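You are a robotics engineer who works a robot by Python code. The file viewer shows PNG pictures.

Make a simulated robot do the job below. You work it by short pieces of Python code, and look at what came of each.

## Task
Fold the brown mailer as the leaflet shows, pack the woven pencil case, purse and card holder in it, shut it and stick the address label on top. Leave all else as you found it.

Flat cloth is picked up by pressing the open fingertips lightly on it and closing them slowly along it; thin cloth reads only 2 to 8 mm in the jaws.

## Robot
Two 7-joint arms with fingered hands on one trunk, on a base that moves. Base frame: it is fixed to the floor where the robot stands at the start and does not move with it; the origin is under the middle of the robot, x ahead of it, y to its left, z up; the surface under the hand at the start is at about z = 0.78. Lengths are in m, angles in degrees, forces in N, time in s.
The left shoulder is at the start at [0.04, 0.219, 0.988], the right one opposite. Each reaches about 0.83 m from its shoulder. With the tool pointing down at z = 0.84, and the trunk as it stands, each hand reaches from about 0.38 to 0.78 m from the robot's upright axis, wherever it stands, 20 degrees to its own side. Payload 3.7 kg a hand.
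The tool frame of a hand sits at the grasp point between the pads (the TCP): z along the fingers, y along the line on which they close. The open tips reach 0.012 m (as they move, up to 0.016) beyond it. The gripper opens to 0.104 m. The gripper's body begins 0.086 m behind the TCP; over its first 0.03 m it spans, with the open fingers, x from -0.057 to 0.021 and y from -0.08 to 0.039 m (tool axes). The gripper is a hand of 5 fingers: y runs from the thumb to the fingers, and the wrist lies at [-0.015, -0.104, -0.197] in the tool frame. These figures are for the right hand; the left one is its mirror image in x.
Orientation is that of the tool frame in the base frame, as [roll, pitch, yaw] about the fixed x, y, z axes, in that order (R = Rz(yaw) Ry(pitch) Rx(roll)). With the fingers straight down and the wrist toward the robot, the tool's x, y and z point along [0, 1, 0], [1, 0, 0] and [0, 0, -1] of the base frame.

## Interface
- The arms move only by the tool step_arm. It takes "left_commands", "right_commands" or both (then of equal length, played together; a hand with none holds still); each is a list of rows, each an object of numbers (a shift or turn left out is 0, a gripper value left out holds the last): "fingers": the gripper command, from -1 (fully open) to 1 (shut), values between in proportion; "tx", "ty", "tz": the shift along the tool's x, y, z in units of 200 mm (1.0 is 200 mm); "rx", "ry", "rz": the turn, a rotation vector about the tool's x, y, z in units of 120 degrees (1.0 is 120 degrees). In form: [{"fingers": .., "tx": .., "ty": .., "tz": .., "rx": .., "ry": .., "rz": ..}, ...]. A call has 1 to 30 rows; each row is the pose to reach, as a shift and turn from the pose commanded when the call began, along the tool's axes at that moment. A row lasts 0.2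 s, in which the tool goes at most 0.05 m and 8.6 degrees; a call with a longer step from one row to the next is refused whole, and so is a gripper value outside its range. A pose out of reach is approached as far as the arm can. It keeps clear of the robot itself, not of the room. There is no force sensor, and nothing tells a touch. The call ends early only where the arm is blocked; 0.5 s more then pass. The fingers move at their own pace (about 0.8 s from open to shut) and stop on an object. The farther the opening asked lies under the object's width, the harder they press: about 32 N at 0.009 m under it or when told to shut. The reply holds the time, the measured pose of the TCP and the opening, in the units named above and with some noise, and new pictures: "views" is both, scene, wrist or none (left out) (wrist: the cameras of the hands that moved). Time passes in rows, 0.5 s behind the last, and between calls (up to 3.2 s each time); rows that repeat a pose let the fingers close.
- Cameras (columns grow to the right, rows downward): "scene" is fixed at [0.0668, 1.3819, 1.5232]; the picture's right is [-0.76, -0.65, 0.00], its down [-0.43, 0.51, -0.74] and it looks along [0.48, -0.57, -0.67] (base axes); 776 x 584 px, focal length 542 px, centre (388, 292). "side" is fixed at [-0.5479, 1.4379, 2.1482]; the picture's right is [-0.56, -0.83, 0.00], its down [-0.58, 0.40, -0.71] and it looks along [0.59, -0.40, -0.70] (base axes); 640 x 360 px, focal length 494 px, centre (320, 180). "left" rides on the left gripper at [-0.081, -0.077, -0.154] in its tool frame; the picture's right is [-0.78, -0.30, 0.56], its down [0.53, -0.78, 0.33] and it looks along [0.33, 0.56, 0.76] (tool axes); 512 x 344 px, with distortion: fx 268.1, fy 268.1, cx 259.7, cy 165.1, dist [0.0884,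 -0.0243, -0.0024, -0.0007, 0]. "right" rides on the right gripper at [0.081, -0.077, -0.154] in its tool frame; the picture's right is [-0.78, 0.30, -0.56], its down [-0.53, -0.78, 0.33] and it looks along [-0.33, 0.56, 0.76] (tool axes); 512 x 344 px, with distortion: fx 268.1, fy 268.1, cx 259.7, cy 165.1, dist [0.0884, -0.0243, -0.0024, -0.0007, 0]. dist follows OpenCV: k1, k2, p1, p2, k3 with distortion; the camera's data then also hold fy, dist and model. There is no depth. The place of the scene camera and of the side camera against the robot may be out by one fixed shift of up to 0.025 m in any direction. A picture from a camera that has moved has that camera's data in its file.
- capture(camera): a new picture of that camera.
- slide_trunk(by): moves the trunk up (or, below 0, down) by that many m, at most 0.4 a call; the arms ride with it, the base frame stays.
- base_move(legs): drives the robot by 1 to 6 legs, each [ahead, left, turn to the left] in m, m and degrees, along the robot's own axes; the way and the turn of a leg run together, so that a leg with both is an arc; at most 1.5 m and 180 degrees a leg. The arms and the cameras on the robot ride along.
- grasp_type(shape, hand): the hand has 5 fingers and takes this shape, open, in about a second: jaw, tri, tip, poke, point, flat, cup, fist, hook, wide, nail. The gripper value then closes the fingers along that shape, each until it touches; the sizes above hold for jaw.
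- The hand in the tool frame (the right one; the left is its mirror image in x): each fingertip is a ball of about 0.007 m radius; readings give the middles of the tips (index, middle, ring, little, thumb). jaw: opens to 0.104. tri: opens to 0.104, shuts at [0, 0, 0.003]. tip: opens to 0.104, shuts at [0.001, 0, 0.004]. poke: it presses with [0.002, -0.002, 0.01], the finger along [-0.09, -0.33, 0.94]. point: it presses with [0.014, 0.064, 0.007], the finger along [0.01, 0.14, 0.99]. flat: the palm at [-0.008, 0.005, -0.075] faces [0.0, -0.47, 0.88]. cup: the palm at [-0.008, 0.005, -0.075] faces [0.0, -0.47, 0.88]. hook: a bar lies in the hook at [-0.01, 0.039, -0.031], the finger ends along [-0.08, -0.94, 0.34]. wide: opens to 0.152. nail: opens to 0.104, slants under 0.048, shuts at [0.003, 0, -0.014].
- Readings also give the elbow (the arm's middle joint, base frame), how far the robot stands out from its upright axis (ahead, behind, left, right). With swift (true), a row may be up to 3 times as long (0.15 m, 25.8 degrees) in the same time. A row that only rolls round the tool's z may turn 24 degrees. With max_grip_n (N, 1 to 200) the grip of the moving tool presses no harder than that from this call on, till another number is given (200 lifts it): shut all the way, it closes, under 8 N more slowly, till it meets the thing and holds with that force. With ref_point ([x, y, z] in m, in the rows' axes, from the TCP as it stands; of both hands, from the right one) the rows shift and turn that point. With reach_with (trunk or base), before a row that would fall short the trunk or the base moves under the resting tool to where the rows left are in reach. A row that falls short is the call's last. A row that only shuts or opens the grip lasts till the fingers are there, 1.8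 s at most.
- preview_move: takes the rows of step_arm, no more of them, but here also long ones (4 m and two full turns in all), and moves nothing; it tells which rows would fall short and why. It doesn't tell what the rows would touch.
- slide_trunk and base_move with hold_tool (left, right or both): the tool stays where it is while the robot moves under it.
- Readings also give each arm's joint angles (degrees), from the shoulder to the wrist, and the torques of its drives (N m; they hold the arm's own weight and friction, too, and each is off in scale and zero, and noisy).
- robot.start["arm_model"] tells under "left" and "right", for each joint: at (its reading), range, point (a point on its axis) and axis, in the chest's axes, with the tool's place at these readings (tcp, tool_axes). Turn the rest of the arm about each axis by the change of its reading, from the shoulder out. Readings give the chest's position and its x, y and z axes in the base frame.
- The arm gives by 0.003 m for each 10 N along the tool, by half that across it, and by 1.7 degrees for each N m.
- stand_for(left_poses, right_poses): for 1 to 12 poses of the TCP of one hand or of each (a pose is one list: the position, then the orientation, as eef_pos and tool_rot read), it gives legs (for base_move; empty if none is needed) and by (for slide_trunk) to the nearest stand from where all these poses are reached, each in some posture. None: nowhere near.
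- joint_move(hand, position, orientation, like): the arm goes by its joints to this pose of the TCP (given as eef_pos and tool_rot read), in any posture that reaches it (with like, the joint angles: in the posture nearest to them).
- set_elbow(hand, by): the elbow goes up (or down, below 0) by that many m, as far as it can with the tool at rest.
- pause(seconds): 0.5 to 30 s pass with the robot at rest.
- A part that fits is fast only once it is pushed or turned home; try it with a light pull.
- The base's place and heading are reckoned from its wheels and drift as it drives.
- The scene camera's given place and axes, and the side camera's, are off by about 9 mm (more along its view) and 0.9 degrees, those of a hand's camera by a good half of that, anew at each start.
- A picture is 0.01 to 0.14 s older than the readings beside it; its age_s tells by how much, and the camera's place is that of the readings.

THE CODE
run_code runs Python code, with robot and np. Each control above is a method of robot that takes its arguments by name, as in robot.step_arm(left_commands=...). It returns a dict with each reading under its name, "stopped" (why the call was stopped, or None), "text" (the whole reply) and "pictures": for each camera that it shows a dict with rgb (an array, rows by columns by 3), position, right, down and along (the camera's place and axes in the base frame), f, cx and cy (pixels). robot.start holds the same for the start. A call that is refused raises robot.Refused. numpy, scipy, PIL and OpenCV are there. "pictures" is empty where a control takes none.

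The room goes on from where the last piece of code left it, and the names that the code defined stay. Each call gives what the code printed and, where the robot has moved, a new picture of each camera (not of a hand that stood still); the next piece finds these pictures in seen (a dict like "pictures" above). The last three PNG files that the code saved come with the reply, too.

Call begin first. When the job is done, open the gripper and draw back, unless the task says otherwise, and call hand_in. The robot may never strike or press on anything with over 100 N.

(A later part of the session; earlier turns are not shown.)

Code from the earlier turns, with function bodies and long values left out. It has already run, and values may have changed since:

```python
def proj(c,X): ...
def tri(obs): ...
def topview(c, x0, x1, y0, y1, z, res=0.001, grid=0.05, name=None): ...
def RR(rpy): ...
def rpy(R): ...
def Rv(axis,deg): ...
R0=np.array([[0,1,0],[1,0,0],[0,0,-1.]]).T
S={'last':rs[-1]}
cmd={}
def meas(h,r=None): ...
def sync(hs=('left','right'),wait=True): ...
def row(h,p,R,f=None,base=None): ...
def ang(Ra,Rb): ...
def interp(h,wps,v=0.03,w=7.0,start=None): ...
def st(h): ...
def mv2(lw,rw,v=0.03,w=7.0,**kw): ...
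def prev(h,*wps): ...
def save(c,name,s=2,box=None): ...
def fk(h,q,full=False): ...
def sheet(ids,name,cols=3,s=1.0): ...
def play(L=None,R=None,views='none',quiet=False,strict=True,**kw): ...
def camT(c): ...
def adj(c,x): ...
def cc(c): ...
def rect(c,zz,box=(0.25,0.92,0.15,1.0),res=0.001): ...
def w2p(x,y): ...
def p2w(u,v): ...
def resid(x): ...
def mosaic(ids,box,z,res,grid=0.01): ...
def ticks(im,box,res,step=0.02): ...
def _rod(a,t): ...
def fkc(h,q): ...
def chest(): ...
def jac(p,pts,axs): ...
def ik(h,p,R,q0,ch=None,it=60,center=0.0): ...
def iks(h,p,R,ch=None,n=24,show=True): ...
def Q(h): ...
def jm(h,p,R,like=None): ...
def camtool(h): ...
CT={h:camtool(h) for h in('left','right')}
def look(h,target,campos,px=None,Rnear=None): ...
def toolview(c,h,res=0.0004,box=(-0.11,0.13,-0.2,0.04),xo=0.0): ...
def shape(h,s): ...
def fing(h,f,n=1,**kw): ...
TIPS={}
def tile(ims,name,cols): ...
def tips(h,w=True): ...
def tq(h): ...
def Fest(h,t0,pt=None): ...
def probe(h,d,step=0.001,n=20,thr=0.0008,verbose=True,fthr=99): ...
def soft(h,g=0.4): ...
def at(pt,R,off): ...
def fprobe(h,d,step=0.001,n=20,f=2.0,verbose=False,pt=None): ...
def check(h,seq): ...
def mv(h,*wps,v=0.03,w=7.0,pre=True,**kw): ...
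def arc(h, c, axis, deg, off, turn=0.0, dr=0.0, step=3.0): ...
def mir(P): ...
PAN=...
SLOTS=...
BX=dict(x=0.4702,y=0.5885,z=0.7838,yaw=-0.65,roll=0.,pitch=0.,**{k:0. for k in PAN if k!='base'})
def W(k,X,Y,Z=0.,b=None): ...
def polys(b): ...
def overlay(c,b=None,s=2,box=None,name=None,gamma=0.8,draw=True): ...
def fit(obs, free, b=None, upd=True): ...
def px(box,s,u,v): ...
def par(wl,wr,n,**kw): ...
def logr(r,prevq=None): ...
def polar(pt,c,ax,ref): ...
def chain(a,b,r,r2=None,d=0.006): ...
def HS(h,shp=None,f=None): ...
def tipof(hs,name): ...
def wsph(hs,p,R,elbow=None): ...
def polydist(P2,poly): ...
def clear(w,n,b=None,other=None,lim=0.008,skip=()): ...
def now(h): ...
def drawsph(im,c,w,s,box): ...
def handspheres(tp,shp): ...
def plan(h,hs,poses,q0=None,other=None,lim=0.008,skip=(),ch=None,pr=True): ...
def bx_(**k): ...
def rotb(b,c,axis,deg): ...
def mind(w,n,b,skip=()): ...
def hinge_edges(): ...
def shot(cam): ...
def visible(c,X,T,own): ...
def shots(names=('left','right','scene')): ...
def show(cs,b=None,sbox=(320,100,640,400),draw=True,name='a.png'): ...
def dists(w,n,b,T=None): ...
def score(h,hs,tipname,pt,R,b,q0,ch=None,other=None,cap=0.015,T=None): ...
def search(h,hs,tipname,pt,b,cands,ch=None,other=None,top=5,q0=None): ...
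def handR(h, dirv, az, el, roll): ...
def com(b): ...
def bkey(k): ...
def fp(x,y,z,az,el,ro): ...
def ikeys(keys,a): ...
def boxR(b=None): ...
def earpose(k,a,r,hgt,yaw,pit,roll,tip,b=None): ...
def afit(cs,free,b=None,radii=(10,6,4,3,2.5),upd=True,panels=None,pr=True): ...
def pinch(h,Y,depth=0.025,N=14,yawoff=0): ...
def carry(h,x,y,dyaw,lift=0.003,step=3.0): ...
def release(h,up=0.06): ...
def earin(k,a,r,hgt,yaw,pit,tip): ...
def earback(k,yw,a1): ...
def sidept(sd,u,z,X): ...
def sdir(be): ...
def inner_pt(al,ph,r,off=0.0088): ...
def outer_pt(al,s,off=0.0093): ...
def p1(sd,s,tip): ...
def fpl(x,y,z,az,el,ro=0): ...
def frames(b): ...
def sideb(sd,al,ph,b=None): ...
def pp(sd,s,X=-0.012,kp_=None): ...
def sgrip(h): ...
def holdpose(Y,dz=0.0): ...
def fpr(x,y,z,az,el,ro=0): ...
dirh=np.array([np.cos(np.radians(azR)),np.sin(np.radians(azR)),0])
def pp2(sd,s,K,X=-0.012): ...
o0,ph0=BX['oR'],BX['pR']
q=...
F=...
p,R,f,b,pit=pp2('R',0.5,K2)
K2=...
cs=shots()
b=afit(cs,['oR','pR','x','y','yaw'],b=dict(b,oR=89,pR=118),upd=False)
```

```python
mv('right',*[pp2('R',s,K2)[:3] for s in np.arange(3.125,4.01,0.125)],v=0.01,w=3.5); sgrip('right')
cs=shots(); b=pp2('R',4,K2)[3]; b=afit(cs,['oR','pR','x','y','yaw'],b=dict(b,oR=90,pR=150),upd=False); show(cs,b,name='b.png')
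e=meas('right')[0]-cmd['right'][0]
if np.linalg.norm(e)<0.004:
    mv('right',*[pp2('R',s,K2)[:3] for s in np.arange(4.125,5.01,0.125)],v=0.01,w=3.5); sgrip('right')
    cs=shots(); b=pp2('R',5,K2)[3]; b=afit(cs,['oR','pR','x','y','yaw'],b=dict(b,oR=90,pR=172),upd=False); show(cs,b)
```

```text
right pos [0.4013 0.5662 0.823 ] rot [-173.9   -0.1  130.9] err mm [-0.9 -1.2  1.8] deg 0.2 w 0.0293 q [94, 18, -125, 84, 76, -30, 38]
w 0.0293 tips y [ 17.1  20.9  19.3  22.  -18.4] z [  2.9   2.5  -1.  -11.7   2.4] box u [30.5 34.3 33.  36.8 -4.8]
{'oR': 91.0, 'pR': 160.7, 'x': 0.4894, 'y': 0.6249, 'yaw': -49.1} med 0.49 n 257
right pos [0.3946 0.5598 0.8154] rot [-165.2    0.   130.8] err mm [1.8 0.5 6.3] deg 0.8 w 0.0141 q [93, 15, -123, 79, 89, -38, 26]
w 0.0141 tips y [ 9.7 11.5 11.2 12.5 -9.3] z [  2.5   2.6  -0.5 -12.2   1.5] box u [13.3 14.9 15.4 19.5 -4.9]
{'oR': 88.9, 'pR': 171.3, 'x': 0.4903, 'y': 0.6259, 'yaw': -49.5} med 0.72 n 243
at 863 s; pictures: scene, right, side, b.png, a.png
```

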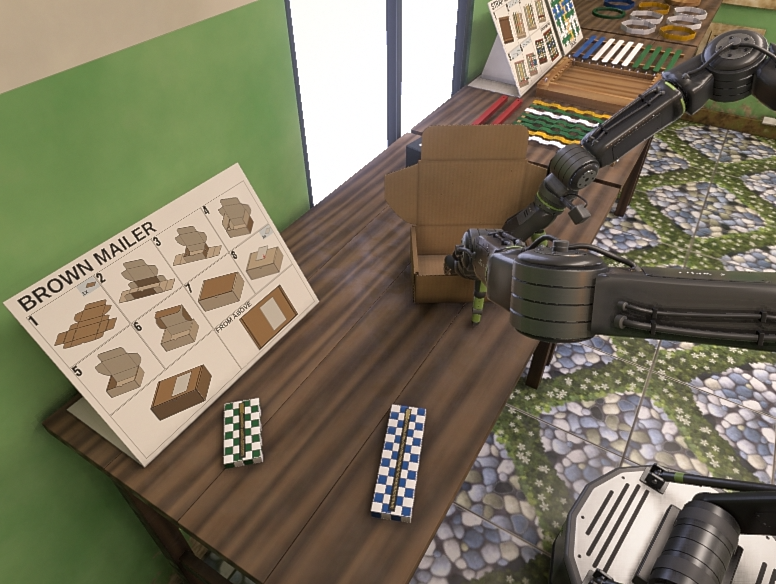

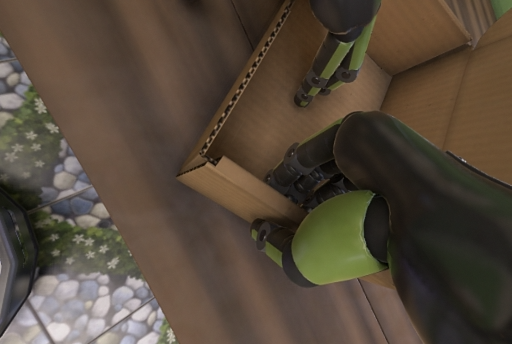

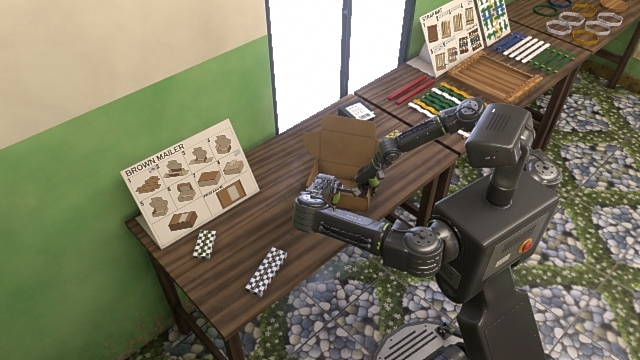

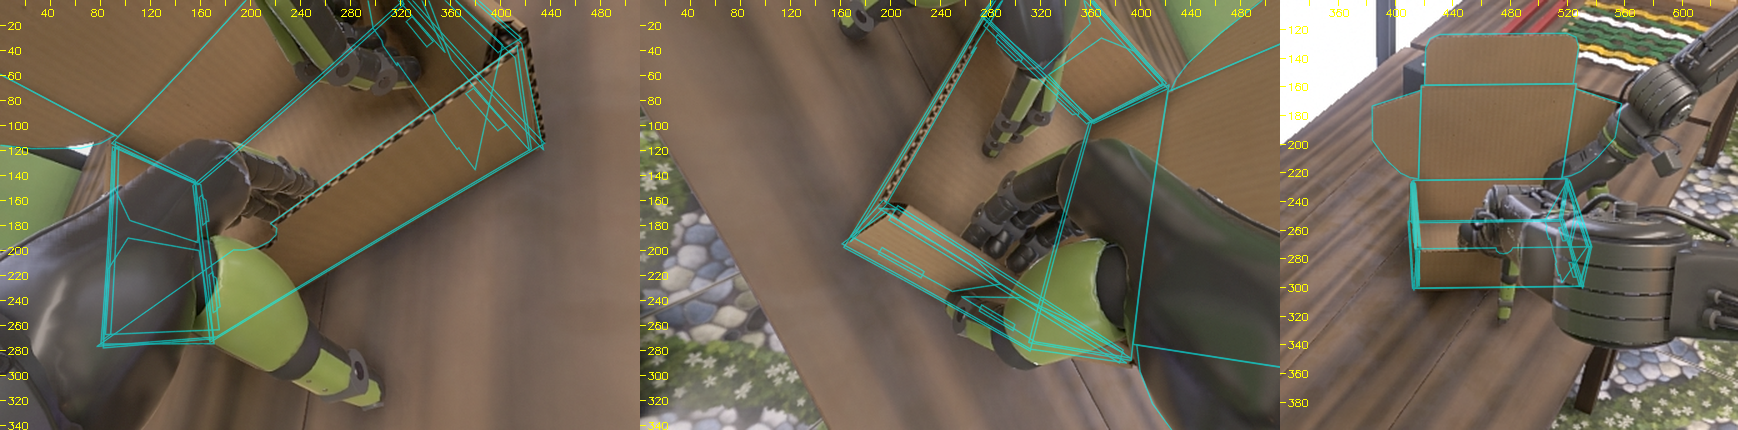

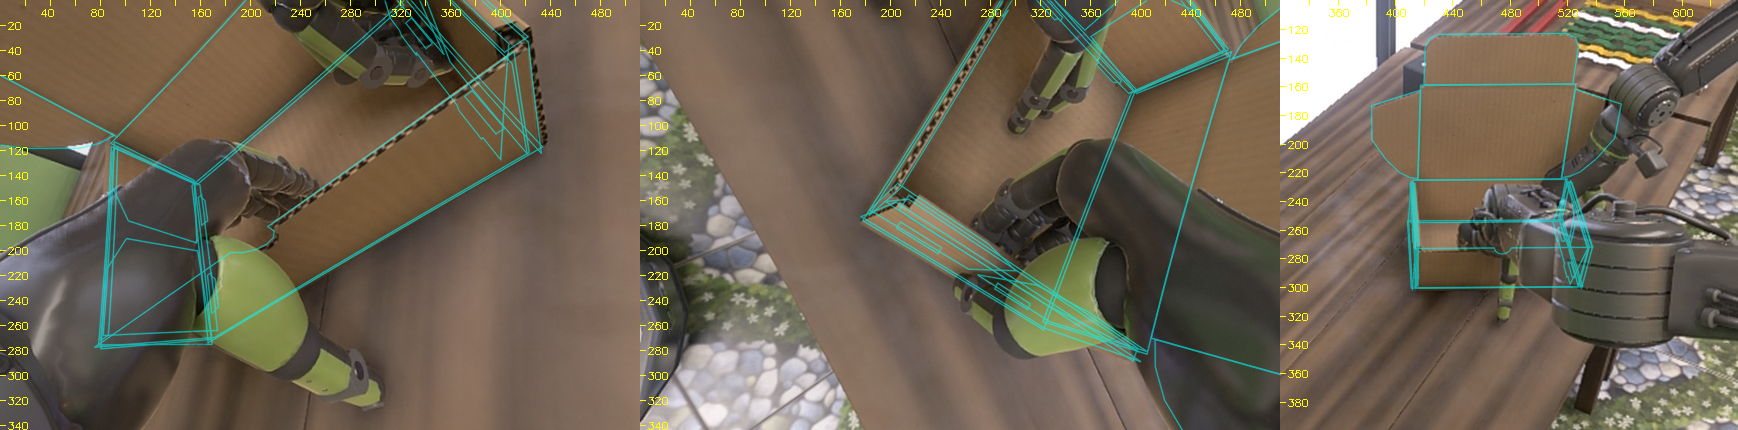

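```python
soft('right',0.5); mv('right',(cmd['right'][0],None),quiet=True)
fing('right',1,3,max_grip_n=200); sgrip('right'); st('right')
mv('left',(cmd['left'][0]+[0,0,0.012],None),v=0.006,quiet=True); mv('left',(cmd['left'][0]+[0,0,0.11],None),v=0.025,quiet=True)
cs0=shots(); BX.update(oR=90,pR=178,eFR=90,eBR=90); afit(cs0,['x','y','yaw']); show(cs0,BX); st('right')
```

```text
w 0.0096 tips y [ 8.6  9.9  9.1 10.4 -9.7] z [  2.2   1.2  -1.9 -11.1   2.2] box u [13.7 15.2 15.2 18.7 -4. ]
right pos [0.3952 0.5613 0.8139] rot [-165.4    0.   130.9] err mm [1.5 1.8 1.7] deg 0.6 w 0.0096 q [93, 15, -123, 78, 89, -38, 26]
{'x': 0.4889, 'y': 0.6256, 'yaw': -49.2} med 0.50 n 285
right pos [0.3967 0.5584 0.8138] rot [-165.3    0.1  130.8] err mm [ 3.  -1.1  1.6] deg 0.5 w 0.0095 q [92, 15, -124, 78, 88, -38, 27]
at 870 s; pictures: scene, right, left, side, a.png
```

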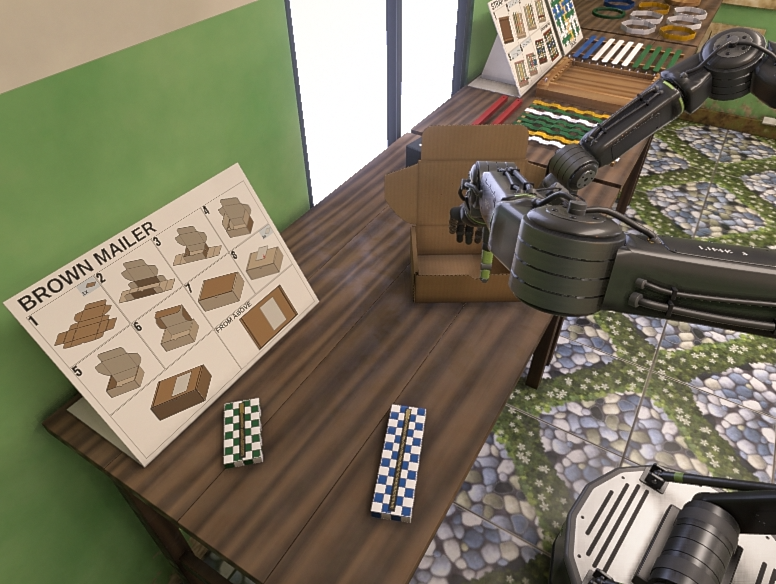

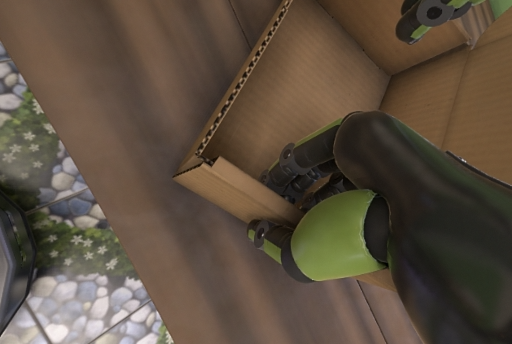

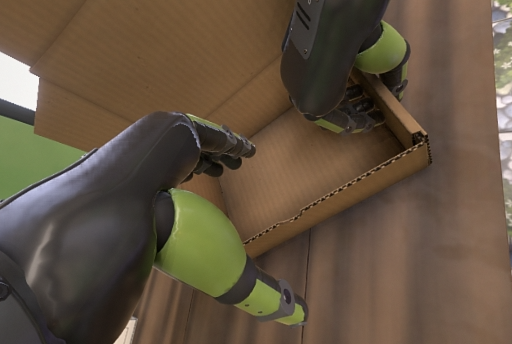

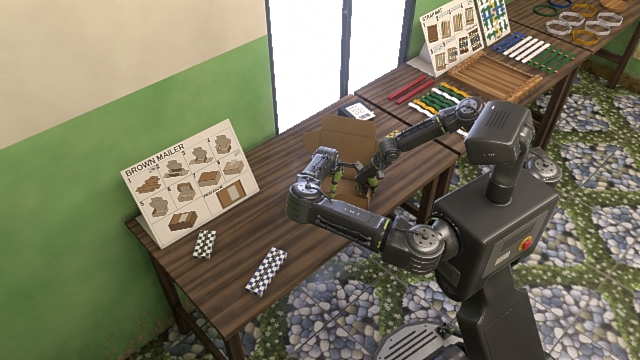

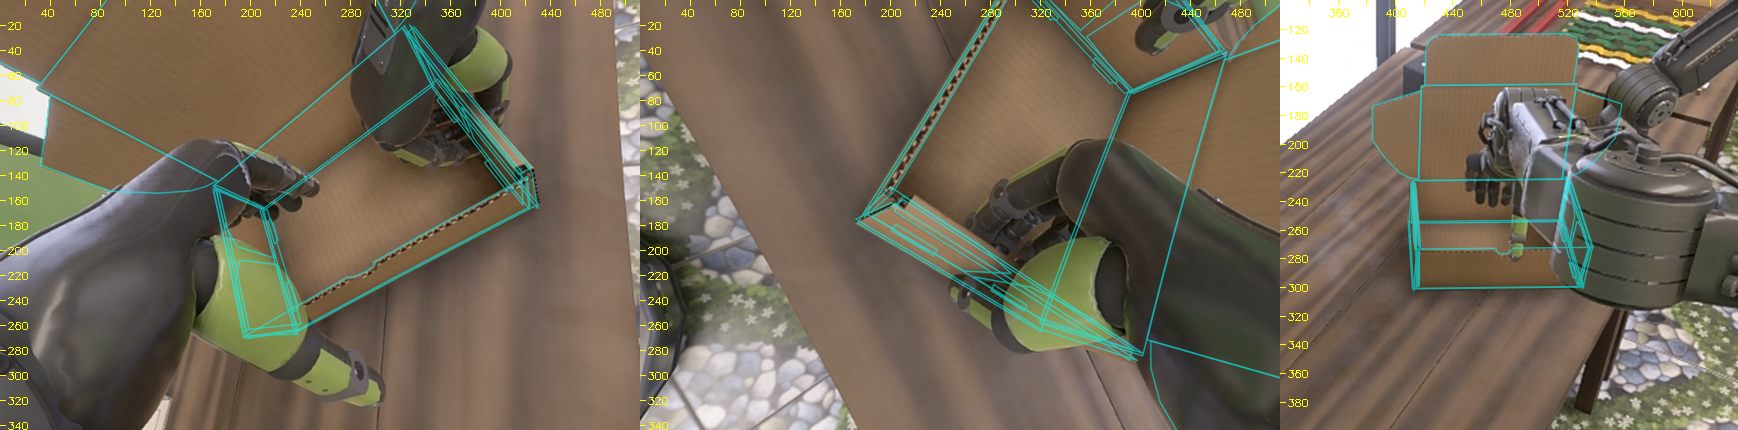

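```python
AY=boxR()[:,1]; AX=boxR()[:,0]
mv('left',(cmd['left'][0]+0.07*AY+0.01*AX,None),v=0.02,quiet=True)
cs0=shots()
fing('right',0.7,3); sgrip('right'); cs1=shots()
fing('right',0.3,3); sgrip('right'); cs2=shots()
uv=proj(cc(cs0[0]),W('base',0,-0.109,0.02)); print(uv); u,v=int(uv[0]),int(uv[1])
bx=(u-75,max(0,v-80),u+75,max(0,v-80)+160)
tile([overlay(c[0],s=4,box=bx,draw=False,gamma=0.55) for c in (cs0,cs1,cs2)],'rel.png',3)
```

```text
w 0.0144 tips y [ 13.6  14.6  11.7  11.7 -13. ] z [  3.8   2.9  -1.  -11.7   2.5] box u [ 13.5  14.7  12.9  15.7 -11.8]
w 0.035 tips y [ 26.2  25.7  25.4  27.4 -25.5] z [  3.6   4.7   0.4 -11.7   3.2] box u [ 25.8  25.1  25.9  31.  -23.9]
[457.1215  61.1283]
at 877 s; pictures: scene, right, left, side, rel.png
```

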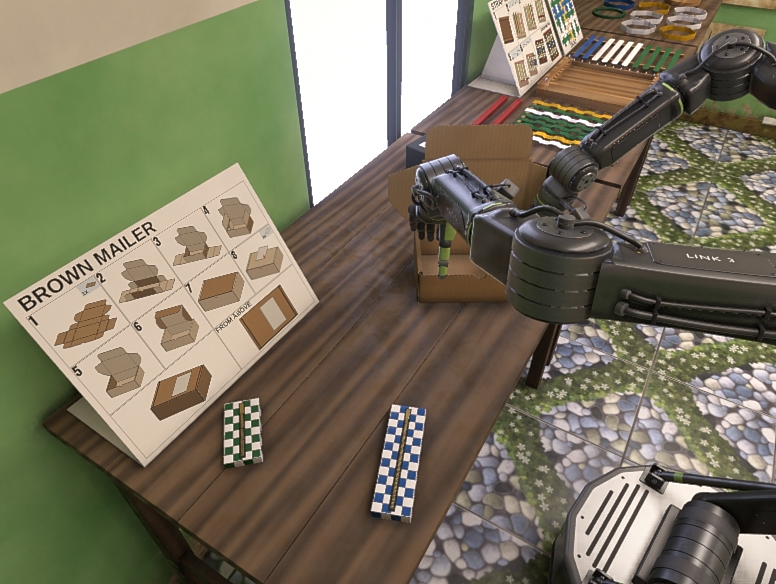

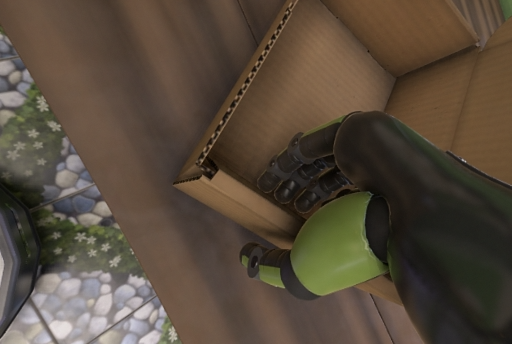

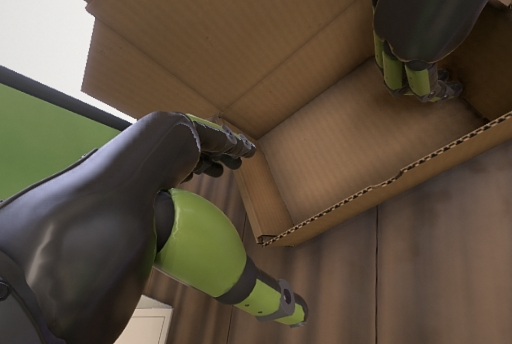

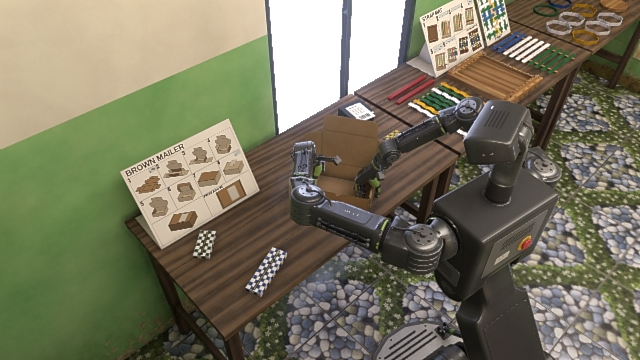

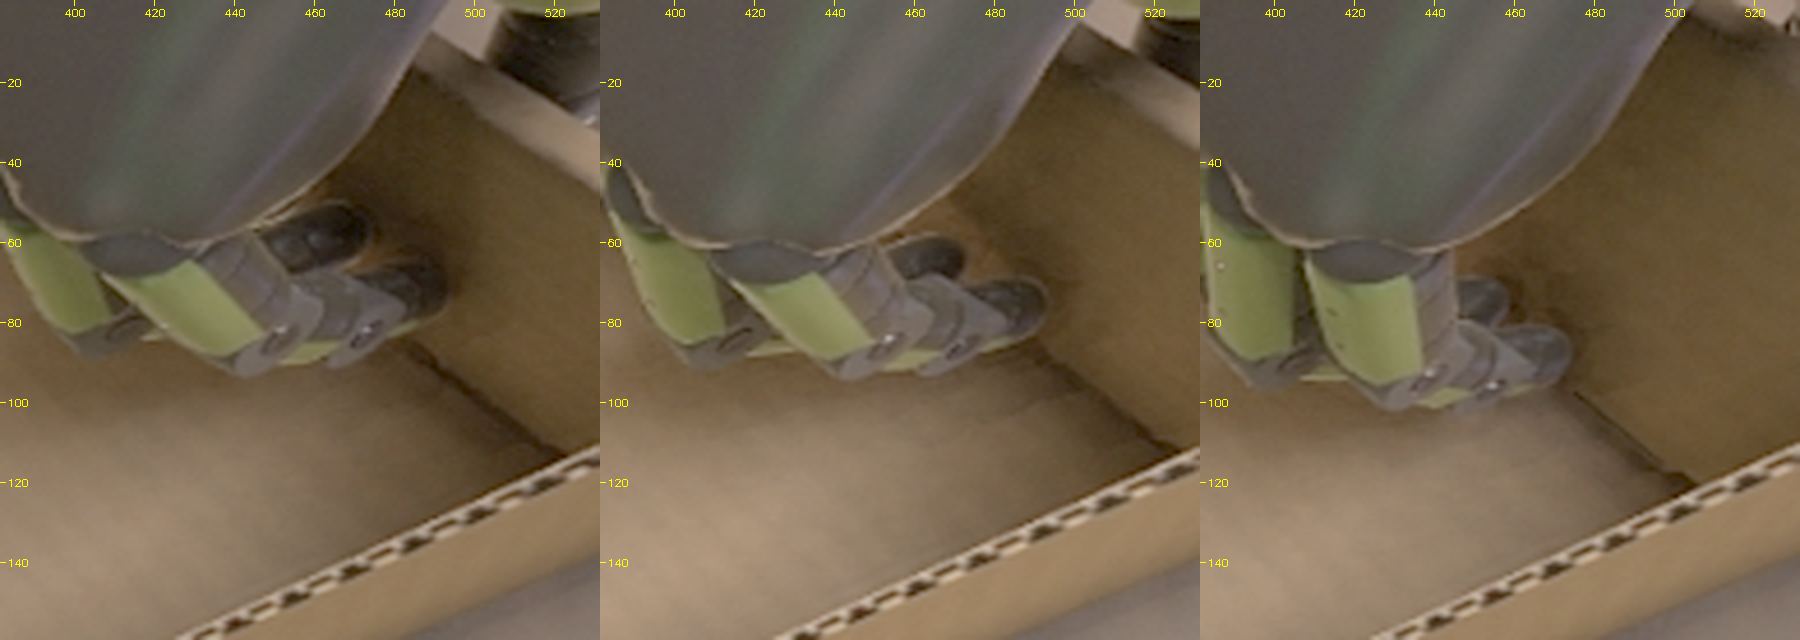

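```python
tile([overlay(c[1],s=6,box=(160,125,260,225),draw=False,gamma=0.6) for c in (cs0,cs1,cs2)],'rel.png',3)
tile([overlay(cs2[0],s=6,box=(220,170,320,270),draw=False,gamma=0.6),overlay(cs2[0],s=4,box=(362,0,512,150),draw=False,gamma=0.5),overlay(cs0[0],s=4,box=(362,0,512,150),draw=True,gamma=0.5)],'rel2.png',3)
print(SLOTS); print({k:PAN[k][:3] for k in PAN})
```

```text
[[(0.0238, 0.1068), (0.0545, 0.1068), (0.0545, 0.1112), (0.0238, 0.1112)], [(0.0238, -0.1068), (0.0545, -0.1068), (0.0545, -0.1112), (0.0238, -0.1112)], [(-0.0238, 0.1068), (-0.0545, 0.1068), (-0.0545, 0.1112), (-0.0238, 0.1112)], [(-0.0238, -0.1068), (-0.0545, -0.1068), (-0.0545, -0.1112), (-0.0238, -0.1112)]]
{'base': (None, None, None), 'F': ('base', (-0.0733, 0), (0, 1, 0)), 'B': ('base', (0.0733, 0), (0, -1, 0)), 'lid': ('B', (0.148, 0), (0, -1, 0)), 'tuck': ('lid', (0.2925, 0), (0, -1, 0)), 'eFL': ('F', (0, 0.1125), (1, 0, 0)), 'eBL': ('B', (0, 0.1125), (1, 0, 0)), 'wL': ('lid', (0, 0.104), (1, 0, 0)), 'oL': ('base', (0, 0.1175), (1, 0, 0)), 'sL': ('oL', (0, 0.191), (1, 0, 0)), 'iL': ('sL', (0, 0.198), (1, 0, 0)), 'eFR': ('F', (0, -0.1125), (-1, 0, 0)), 'eBR': ('B', (0, -0.1125), (-1, 0, 0)), 'wR': ('lid', (0, -0.104), (-1, 0, 0)), 'oR': ('base', (0, -0.1175), (-1, 0, 0)), 'sR': ('oR', (0, -0.191), (-1, 0, 0)), 'iR': ('sR', (0, -0.198), (-1, 0, 0))}
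at 877 s; pictures: rel.png, rel2.png
```

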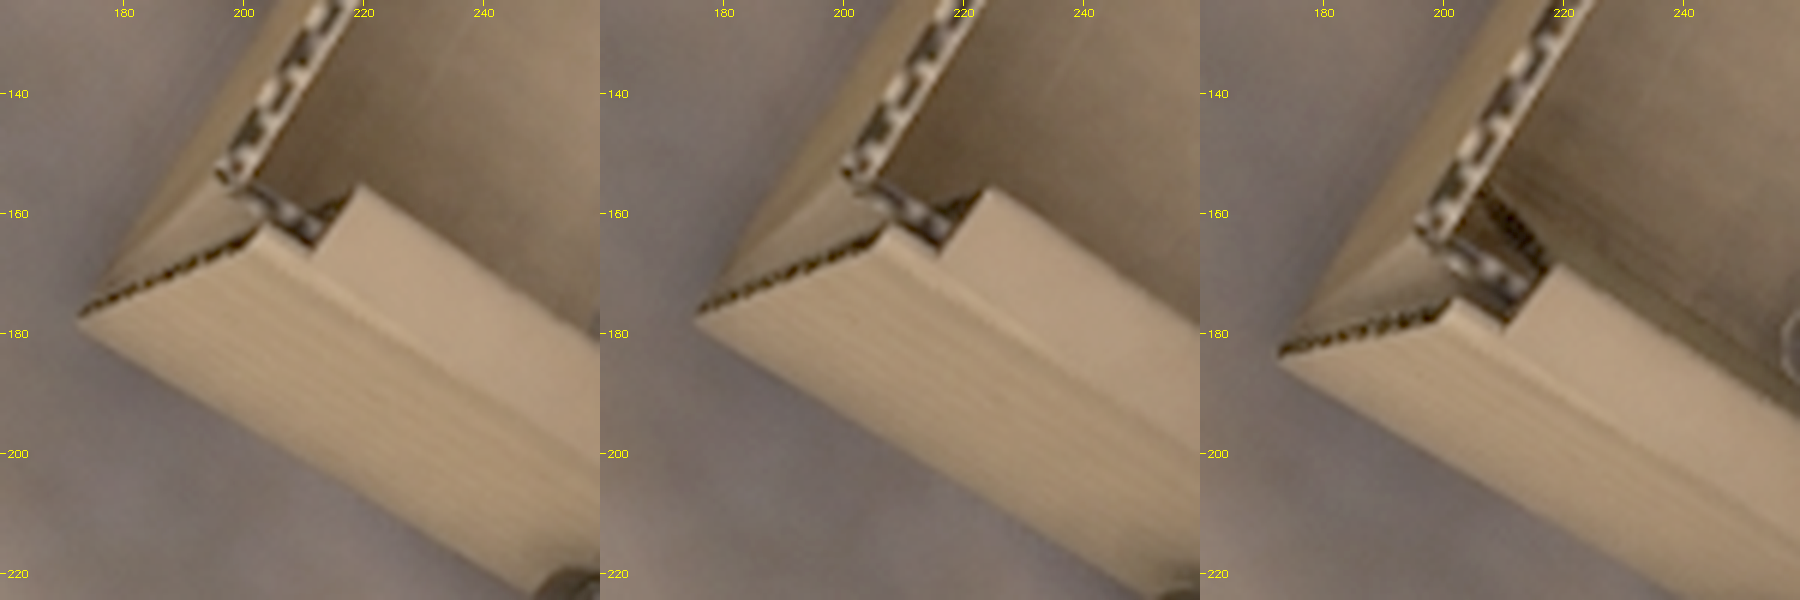

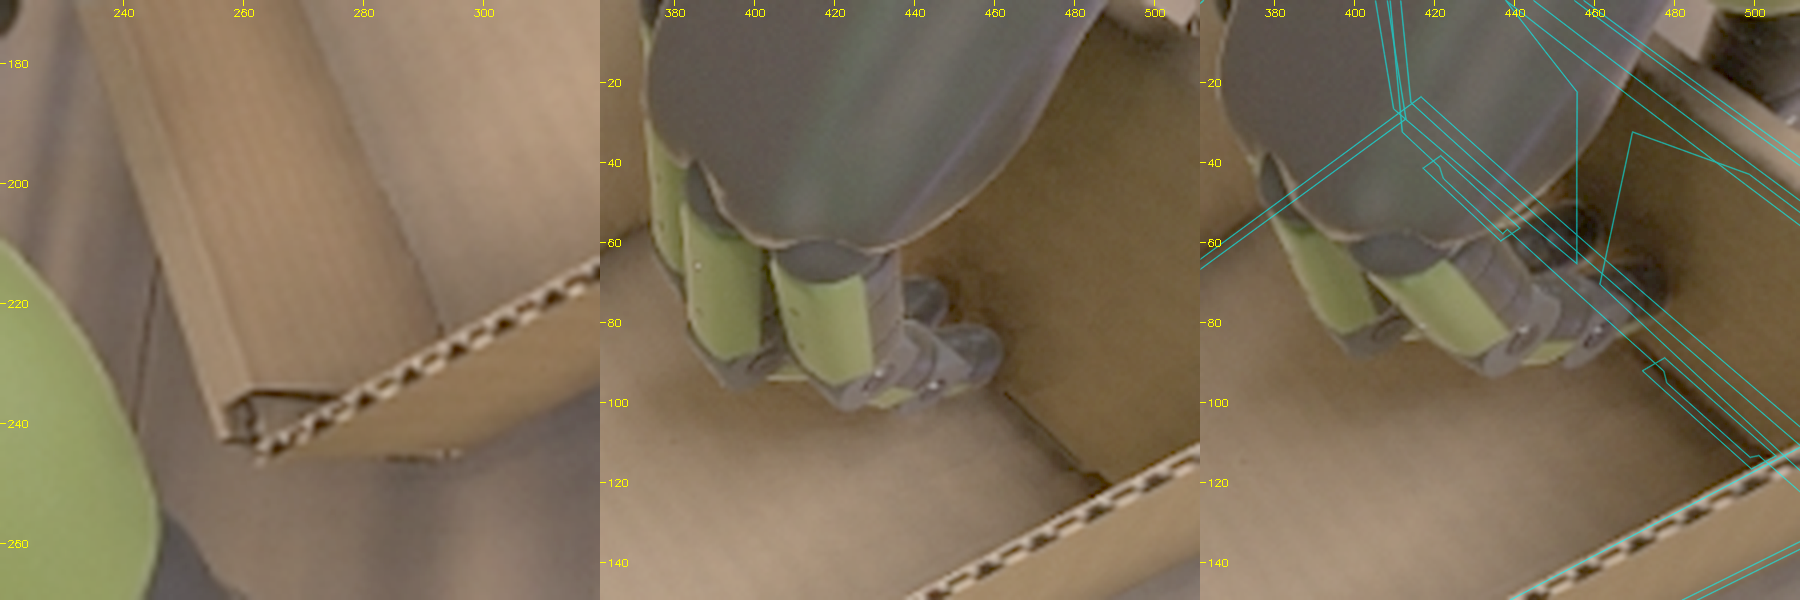

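```python
print(sorted(TIPS.keys()))
cs=cs2; b=afit(cs,['x','y','yaw','oR','pR'],b=dict(BX,oR=84,pR=168,x=0.484,y=0.622),upd=True); show(cs,b)
```

```text
[('cup', -1), ('fist', -1), ('flat', -1), ('flat', 1), ('hook', -1), ('hook', 1), ('jaw', -1), ('jaw', 0), ('jaw', 1), ('nail', -1), ('nail', -0.1), ('nail', 0.15), ('nail', 0.3), ('nail', 0.6), ('nail', 1), ('point', -1), ('point', 1), ('poke', -1), ('poke', 1), ('tip', -1), ('tip', 0), ('tip', 1), ('tri', -1), ('tri', 0.9), ('wide', -1)]
{'x': 0.4843, 'y': 0.6217, 'yaw': -49.5, 'oR': 89.1, 'pR': 168.5} med 0.69 n 296
at 877 s; pictures: a.png
```

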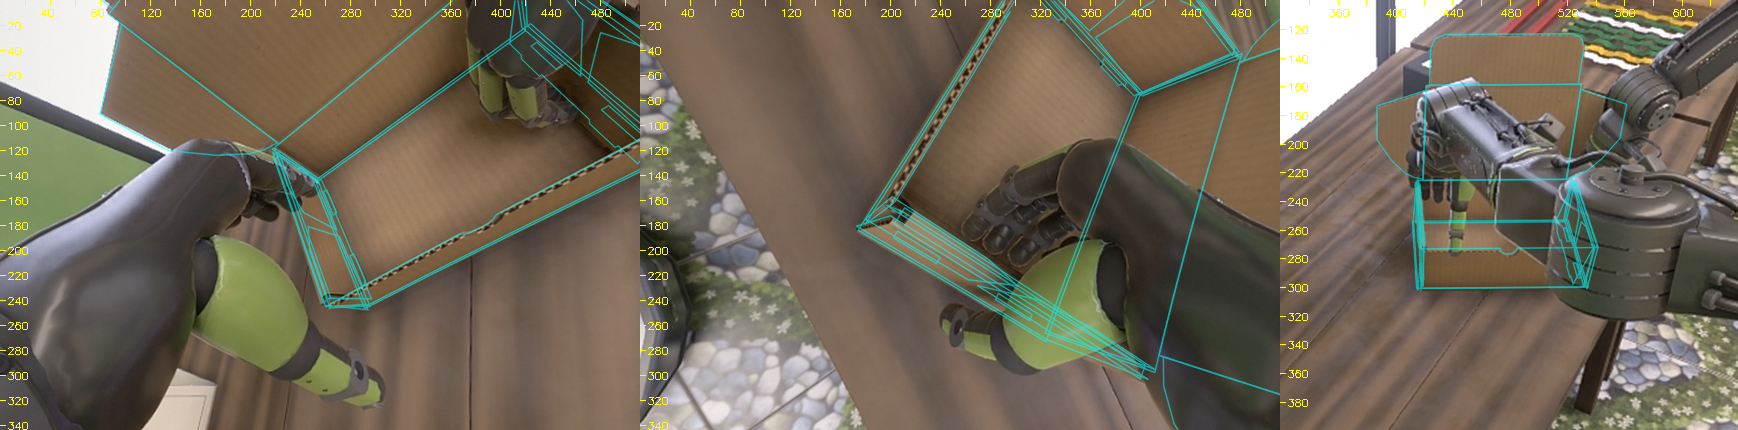

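```python
bq=dict(BX,x=0.4889,y=0.6256,oR=90,pR=180)
pt=W('base',-0.056,-(0.1175-0.008),0.0735+0.0035+0.007,b=bq)
oth=now('right')
for shp,f,tn in [('point',-1,'indexT'),('poke',-1,'indexT'),('jaw',1,'indexT'),('jaw',-1,'indexT')]:
    hs=HS('left',shp,f); print(shp,tipof(hs,tn))
    cands=[((az,pi,ro),Rv('z',az)@Rv('y',-pi)@Rv('x',ro)@R0) for az in range(-140,-19,15) for pi in (-15,0,15,30,45) for ro in (-45,-30,-15,0,15,30)]
    search('left',hs,tn,pt,bq,cands,other=oth,top=4)
```

```text
point [-0.0139  0.0622 -0.0001]
  1.50 (-65, 45, 30) (np.str_('thumbT'), 'F', 8) 41 [8, 33, -41, 103, -26, 0, 36] 0.0
  1.50 (-50, 45, 15) (np.str_('thumbT'), 'F', 9) 38 [9, 34, -44, 106, -30, -9, 50] 0.0
  1.50 (-35, 45, -15) (np.str_('thumbT'), 'F', 10) 44 [17, 39, -52, 100, 26, 3, 23] 0.0
  1.50 (-20, 45, -30) (np.str_('thumbT'), 'F', 9) 45 [10, 34, -45, 99, 24, 5, 28] 0.0
poke [-0.0025 -0.0006  0.0033]
  1.21 (-20, 45, -15) ('other', 17) 35 [17, 31, -51, 109, -28, -25, 72] 0.0
  1.20 (-20, 45, -30) ('other', 17) 42 [17, 32, -45, 102, 21, -5, 34] 0.0
  1.14 (-20, 45, 0) ('other', 16) 33 [31, 31, -72, 111, -40, -53, 83] 0.0
  1.13 (-95, 45, 30) ('other', 15) 49 [23, 27, -35, 89, 115, -41, -102] 0.0
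jaw [-0.0072  0.004   0.0041]
  1.19 (-20, 45, 0) ('other', 17) 32 [30, 32, -72, 112, -41, -52, 83] 0.0
  1.10 (-20, 45, -15) (np.str_('ringT'), 'F', 3) 35 [16, 31, -49, 109, -28, -23, 71] 0.0
  1.06 (-20, 45, 15) ('other', 14) 34 [40, 26, -86, 110, -42, -76, 80] 0.0
  1.05 (-35, 45, 15) ('other', 13) 32 [32, 33, -74, 112, -42, -49, 75] 0.0
jaw [-0.0058  0.0586  0.0032]
  1.46 (-20, 30, 15) ('other', 24) 27 [48, 28, -94, 117, -23, -85, 77] 0.0
  1.43 (-20, 30, 0) ('other', 23) 24 [43, 37, -86, 120, -21, -64, 82] 0.0
  1.36 (-35, 30, 30) ('other', 21) 27 [47, 30, -95, 117, -29, -80, 66] 0.0
  1.33 (-35, 30, 15) ('other', 20) 24 [45, 39, -89, 120, -22, -61, 70] 0.0
at 877 s; pictures: none, as the robot has not moved
```

```python
hs=HS('left','poke',-1); print(TIPS[('poke',-1)])
pt=W('base',-0.059,-(0.1175-0.008),0.0735+0.0035+0.007,b=bq)
cands=[((az,pi,ro),Rv('z',az)@Rv('y',-pi)@Rv('x',ro)@R0) for az in range(-60,11,10) for pi in (35,45,55) for ro in (-30,-20,-10,0,10,20)]
o=search('left',hs,'indexT',pt,bq,cands,other=oth,top=8)
for r in o[:8]:
    az,pi,ro=r[1]; R=Rv('z',az)@Rv('y',-pi)@Rv('x',ro)@R0; print(r[1],'finger dir in box',np.round(boxR().T@R@[0.09,-0.33,0.94],2))
```

```text
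[[-0.0025 -0.0006  0.0033]
 [ 0.0085 -0.0038 -0.0474]
 [ 0.0249 -0.0071 -0.0555]
 [ 0.0375 -0.0092 -0.0614]
 [-0.0058 -0.0035 -0.0404]]
  1.50 (-20, 55, -30) (np.str_('thumb2'), 'F', 11) 47 [16, 32, -48, 97, 38, 11, 12] 0.0
  1.50 (-20, 55, -20) (np.str_('thumb2'), 'F', 12) 42 [5, 21, -33, 102, -14, 0, 45] 0.0
  1.50 (-10, 55, -30) (np.str_('thumb2'), 'F', 11) 40 [2, 17, -30, 101, -12, 2, 45] 0.0
  1.50 (-20, 55, -10) (np.str_('thumb2'), 'F', 13) 38 [3, 18, -36, 106, -53, -12, 75] 0.0
  1.50 (-10, 55, -20) (np.str_('thumb2'), 'F', 13) 36 [-1, 13, -31, 105, -56, -8, 77] 0.0
  1.50 (0, 55, -30) (np.str_('thumb2'), 'F', 13) 28 [-6, 5, -23, 103, -58, -1, 77] 0.0
  1.50 (10, 55, -30) (np.str_('thumb2'), 'oR', 14) 40 [4, 17, -45, 103, -80, -34, 108] 0.0
  1.50 (-10, 55, -10) (np.str_('thumb2'), 'oR', 15) 38 [13, 24, -55, 106, -66, -39, 94] 0.0
(-20, 55, -30) finger dir in box [ 0.64 -0.09 -0.76]
(-20, 55, -20) finger dir in box [ 0.6   0.07 -0.79]
(-10, 55, -30) finger dir in box [ 0.65  0.02 -0.76]
(-20, 55, -10) finger dir in box [ 0.54  0.22 -0.81]
(-10, 55, -20) finger dir in box [ 0.58  0.17 -0.79]
(0, 55, -30) finger dir in box [ 0.63  0.14 -0.76]
(10, 55, -30) finger dir in box [ 0.6   0.24 -0.76]
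(-10, 55, -10) finger dir in box [ 0.5   0.31 -0.81]
at 877 s; pictures: none, as the robot has not moved
```

```python
cpos=W('base',-0.085,0.03,0.27)
p,R=look('left',W('base',-0.03,-0.109,0.01),cpos,px=(390,150))
plan('left',HS('left'),[cmd['left'],(p,R)],other=now('right'),lim=0.02)
mv('left',(p,R),v=0.02,w=6)
p,R=cmd['right']; mv('right',(p+[0,0,0.005],R),quiet=True)
L=[]
def snap(): c=shot('left'); L.append(c); sgrip('right'); st('right'); return c
snap()
for f in (0.45,0.6,0.7): fing('right',f,2)
snap()
fing('right',0.8,2); fing('right',1,3); snap()
def zoomL(L,tgt,name='rel.png',hw=60,hh=55,s=4,cols=4):
    ims=[]
    for c in L:
        u,v=proj(cc(c),tgt).astype(int); u=int(np.clip(u,hw,512-hw)); v=int(np.clip(v,hh,344-hh)); ims.append(overlay(c,s=s,box=(u-hw,v-hh,u+hw,v+hh),draw=False,gamma=0.5))
    tile(ims,name,cols)
zoomL(L,W('base',-0.03,-0.109,0.02),cols=3,s=5)
```

```text
0 [0.494 0.726 0.903] ik ok m54 [78, 31, -82, 66, 88, -55, -16] {}
1 [0.485 0.672 0.866] ik FAIL 0.021 m24 [73, 9, -66, 26, 98, -78, -41] {'F:thumbT': 15, 'F:thumb3': 17}
left hand would fall short: row 5 (row 5: the arm is stretched; short by 0.01 m and 4.0 degrees; no clear posture reaches the last pose from here; it does with the base 0.1 m ahead and 0.0 to the left; it does with the tool turned by [15.0, -26.0, -5.0] degrees about the base axes; with reach_with the robot looks for a place from which the rows are in reach)
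left fingertips at the last pose, as now bent (base frame): [[0.509, 0.619, 0.856], [0.521, 0.627, 0.848], [0.536, 0.635, 0.844], [0.555, 0.646, 0.857], [0.456, 0.723, 0.874]]
Traceback (most recent call last):
  File "code125", line 4, in <module>
    mv('left',(p,R),v=0.02,w=6)
    ~~^^^^^^^^^^^^^^^^^^^^^^^^^
  File "code19", line 12, in mv
    if not ok: print(t); raise RuntimeError('preview')
                         ^^^^^^^^^^^^^^^^^^^^^^^^^^^^^
RuntimeError: preview
at 879 s; pictures: scene, side
```

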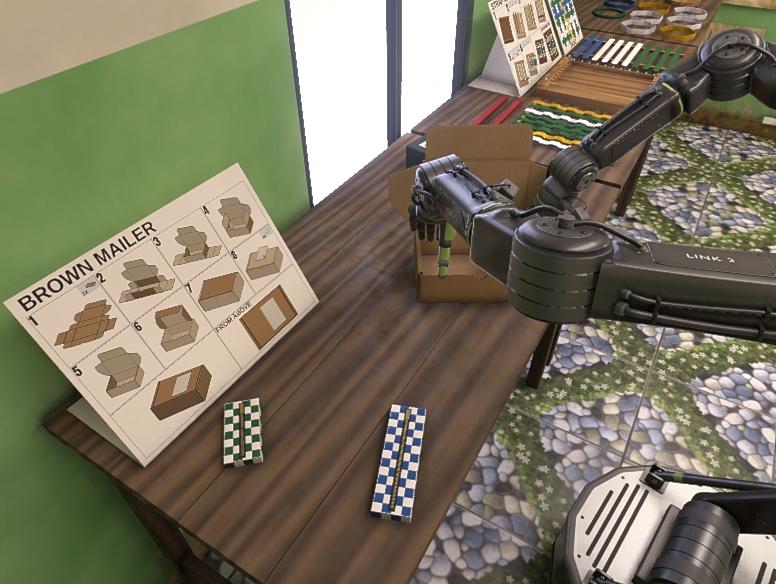

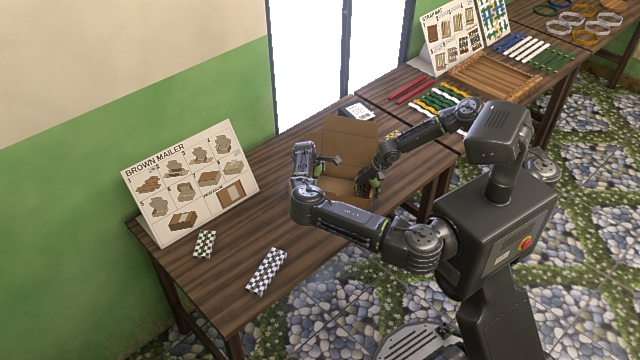

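```python
p,R=cmd['left']; cp=p+R@CT['left'][0]; R2=Rv('z',-12)@R; p2=cp-R2@CT['left'][0]-0.015*AY
plan('left',HS('left'),[(p2,R2)],other=now('right'),lim=0.02)
mv('left',(p2,R2),v=0.02,w=6)
p,R=cmd['right']; mv('right',(p+[0,0,0.005],R),quiet=True)
L=[]
def snap(): c=shot('left'); L.append(c); sgrip('right'); st('right'); return c
def zoomL(L,tgt,name='rel.png',hw=60,hh=55,s=4,cols=4):
    ims=[]
    for c in L:
        u,v=proj(cc(c),tgt).astype(int); u=int(np.clip(u,hw,512-hw)); v=int(np.clip(v,hh,344-hh)); ims.append(overlay(c,s=s,box=(u-hw,v-hh,u+hw,v+hh),draw=False,gamma=0.5))
    tile(ims,name,cols)
snap()
for f in (0.45,0.6,0.7): fing('right',f,2)
snap()
fing('right',0.8,2); fing('right',1,3); snap()
zoomL(L,W('base',-0.03,-0.109,0.02),cols=3,s=5)
```

```text
0 [0.482 0.695 0.903] ik ok m50 [77, 27, -79, 64, 93, -59, -29] {}
left pos [0.4828 0.6969 0.9025] rot [-176.2    0.3   29.5] err mm [ 1.   2.  -0.7] deg 0.5 w 0.096 q [87, 27, -100, 64, 110, -49, -31]
w 0.035 tips y [ 26.2  25.7  25.4  27.4 -25.5] z [  3.6   4.7   0.4 -11.7   3.2] box u [ 31.6  30.9  31.8  37.  -18.2]
right pos [0.3925 0.5594 0.8151] rot [-164.8   -0.1  130.8] err mm [-1.2 -0.1 -2.1] deg 0.2 w 0.035 q [92, 15, -124, 80, 88, -38, 28]
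w 0.0142 tips y [ 11.7  12.9  12.5  11.6 -10.4] z [  2.4   3.    0.4 -12.6   1.3] box u [18.4 19.5 19.9 22.5 -2.7]
right pos [0.3929 0.5596 0.8163] rot [-165.    -0.1  130.9] err mm [-0.8  0.1 -0.9] deg 0.2 w 0.0142 q [92, 15, -124, 80, 88, -38, 28]
w 0.0085 tips y [11.1 10.8  9.5  9.6 -7.9] z [  2.8   2.8  -0.8 -11.8   0.9] box u [17.7 17.5 17.3 20.2 -0.1]
right pos [0.393  0.5595 0.8162] rot [-165.2   -0.2  130.8] err mm [-0.7 -0.  -1. ] deg 0.4 w 0.0085 q [92, 15, -124, 80, 88, -38, 28]
at 888 s; pictures: scene, right, left, side, rel.png
```

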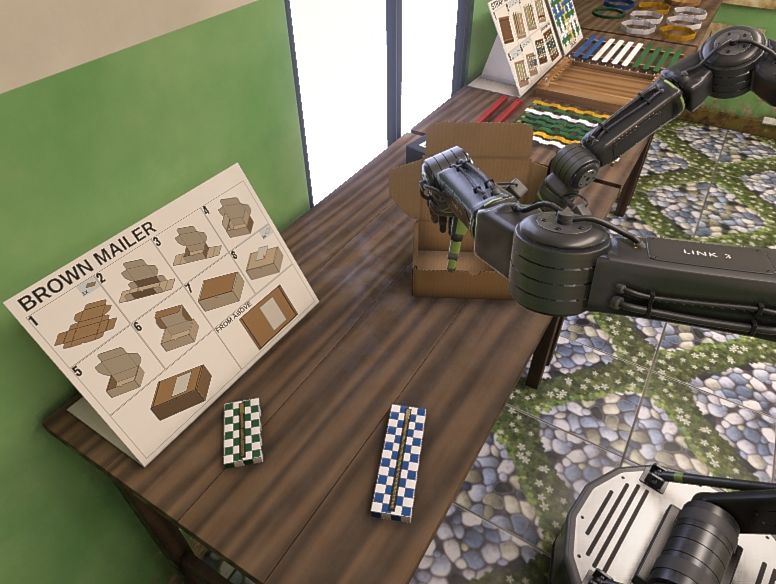

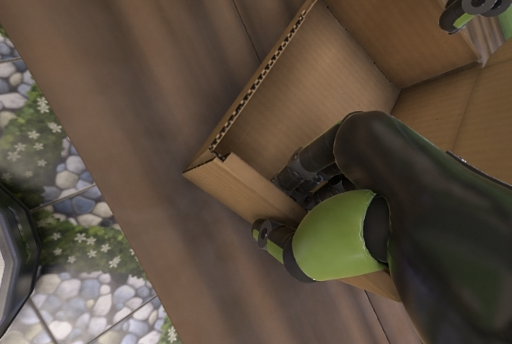

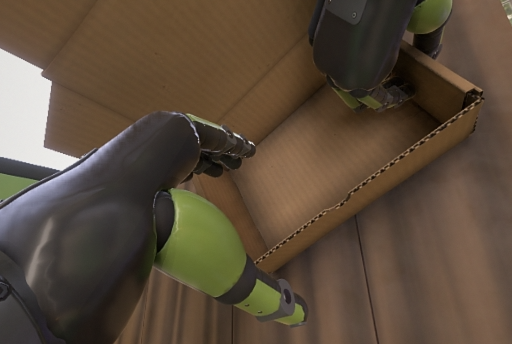

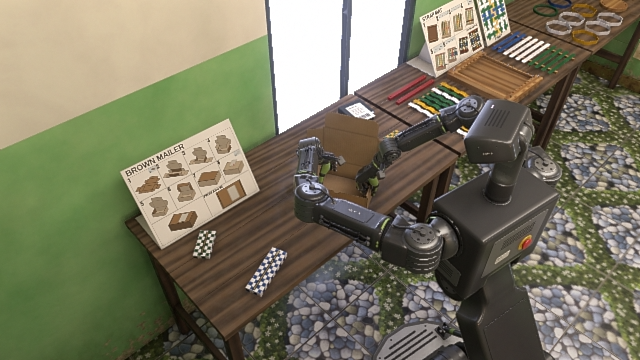

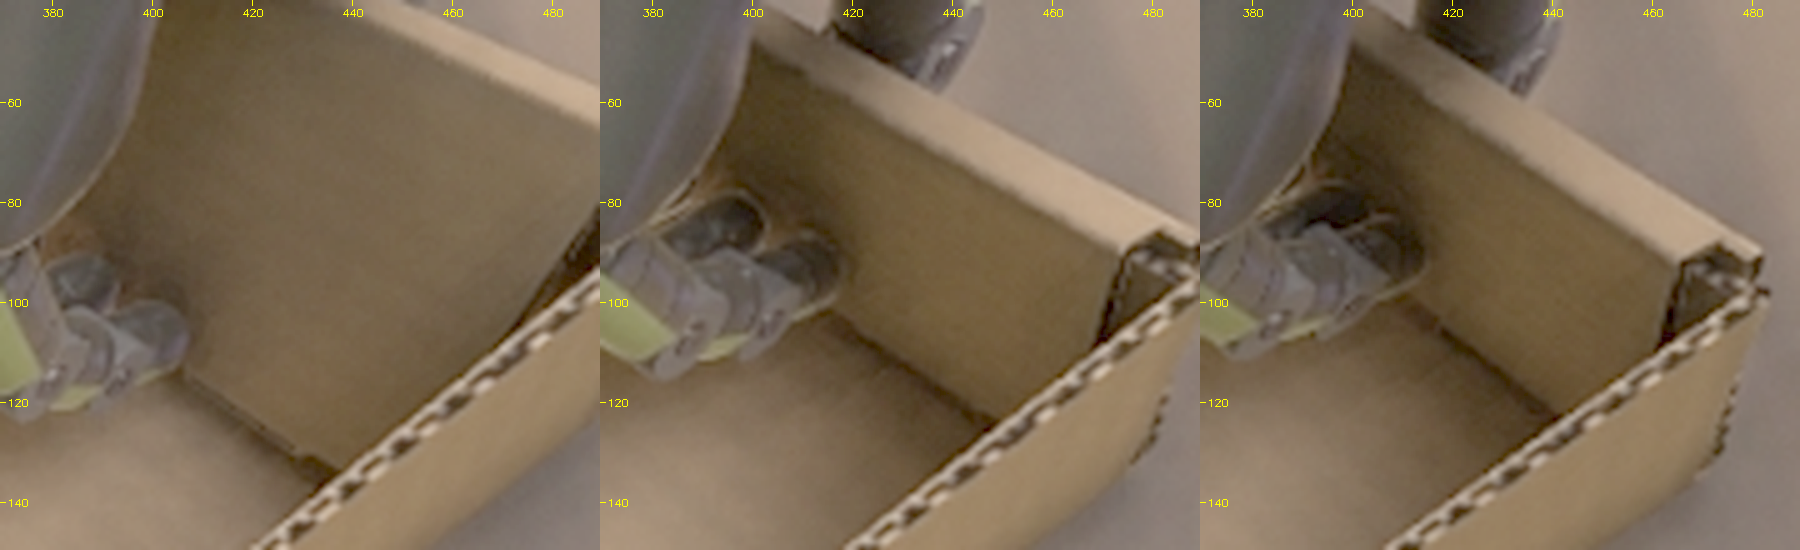

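```python
L=L[-1:]
t0=tq('right')
for i in range(6):
    mv('right',(cmd['right'][0]+[0,0,-0.002],None),quiet=True); print(i,np.round(Fest('right',t0),1),np.round((meas('right')[0]-cmd['right'][0])*1000,1),S['last']['right_grip_width'])
    if i in (2,5): snap()
zoomL(L,W('base',-0.03,-0.109,0.02),cols=3,s=5)
```

```text
0 [-1.7 -2.   5.5] [-0.6  0.2  0.8] 0.0081
1 [-1.7 -2.1  9.2] [-0.6  0.2  2.6] 0.0081
2 [-2.3 -2.7 12.8] [-0.2 -0.   4.1] 0.0081
w 0.0081 tips y [10.4  9.3  7.7  9.6 -7.9] z [  2.7   1.9  -1.2 -11.8   0.9] box u [17.5 16.7 16.  20.6  0.3]
right pos [0.3935 0.5595 0.8153] rot [-165.3    0.1  130.8] err mm [-0.2 -0.   4.1] deg 0.5 w 0.0081 q [92, 15, -124, 79, 87, -37, 28]
3 [-4.4 -3.  17. ] [0.1 0.1 5.7] 0.008
4 [-3.9 -3.9 18.7] [0.2 1.5 6.4] 0.0084
5 [-3.3 -2.6 19.8] [0.8 2.8 8.3] 0.0096
w 0.0096 tips y [  9.5   9.8   6.8   9.6 -10.4] z [  1.3   2.3  -1.7 -11.8   2. ] box u [19.6 19.7 17.9 23.2  0.1]
right pos [0.3945 0.5623 0.8135] rot [-165.5   -0.   130.9] err mm [0.8 2.8 8.3] deg 0.7 w 0.0096 q [92, 15, -123, 78, 87, -37, 27]
at 893 s; pictures: scene, side, rel.png
```

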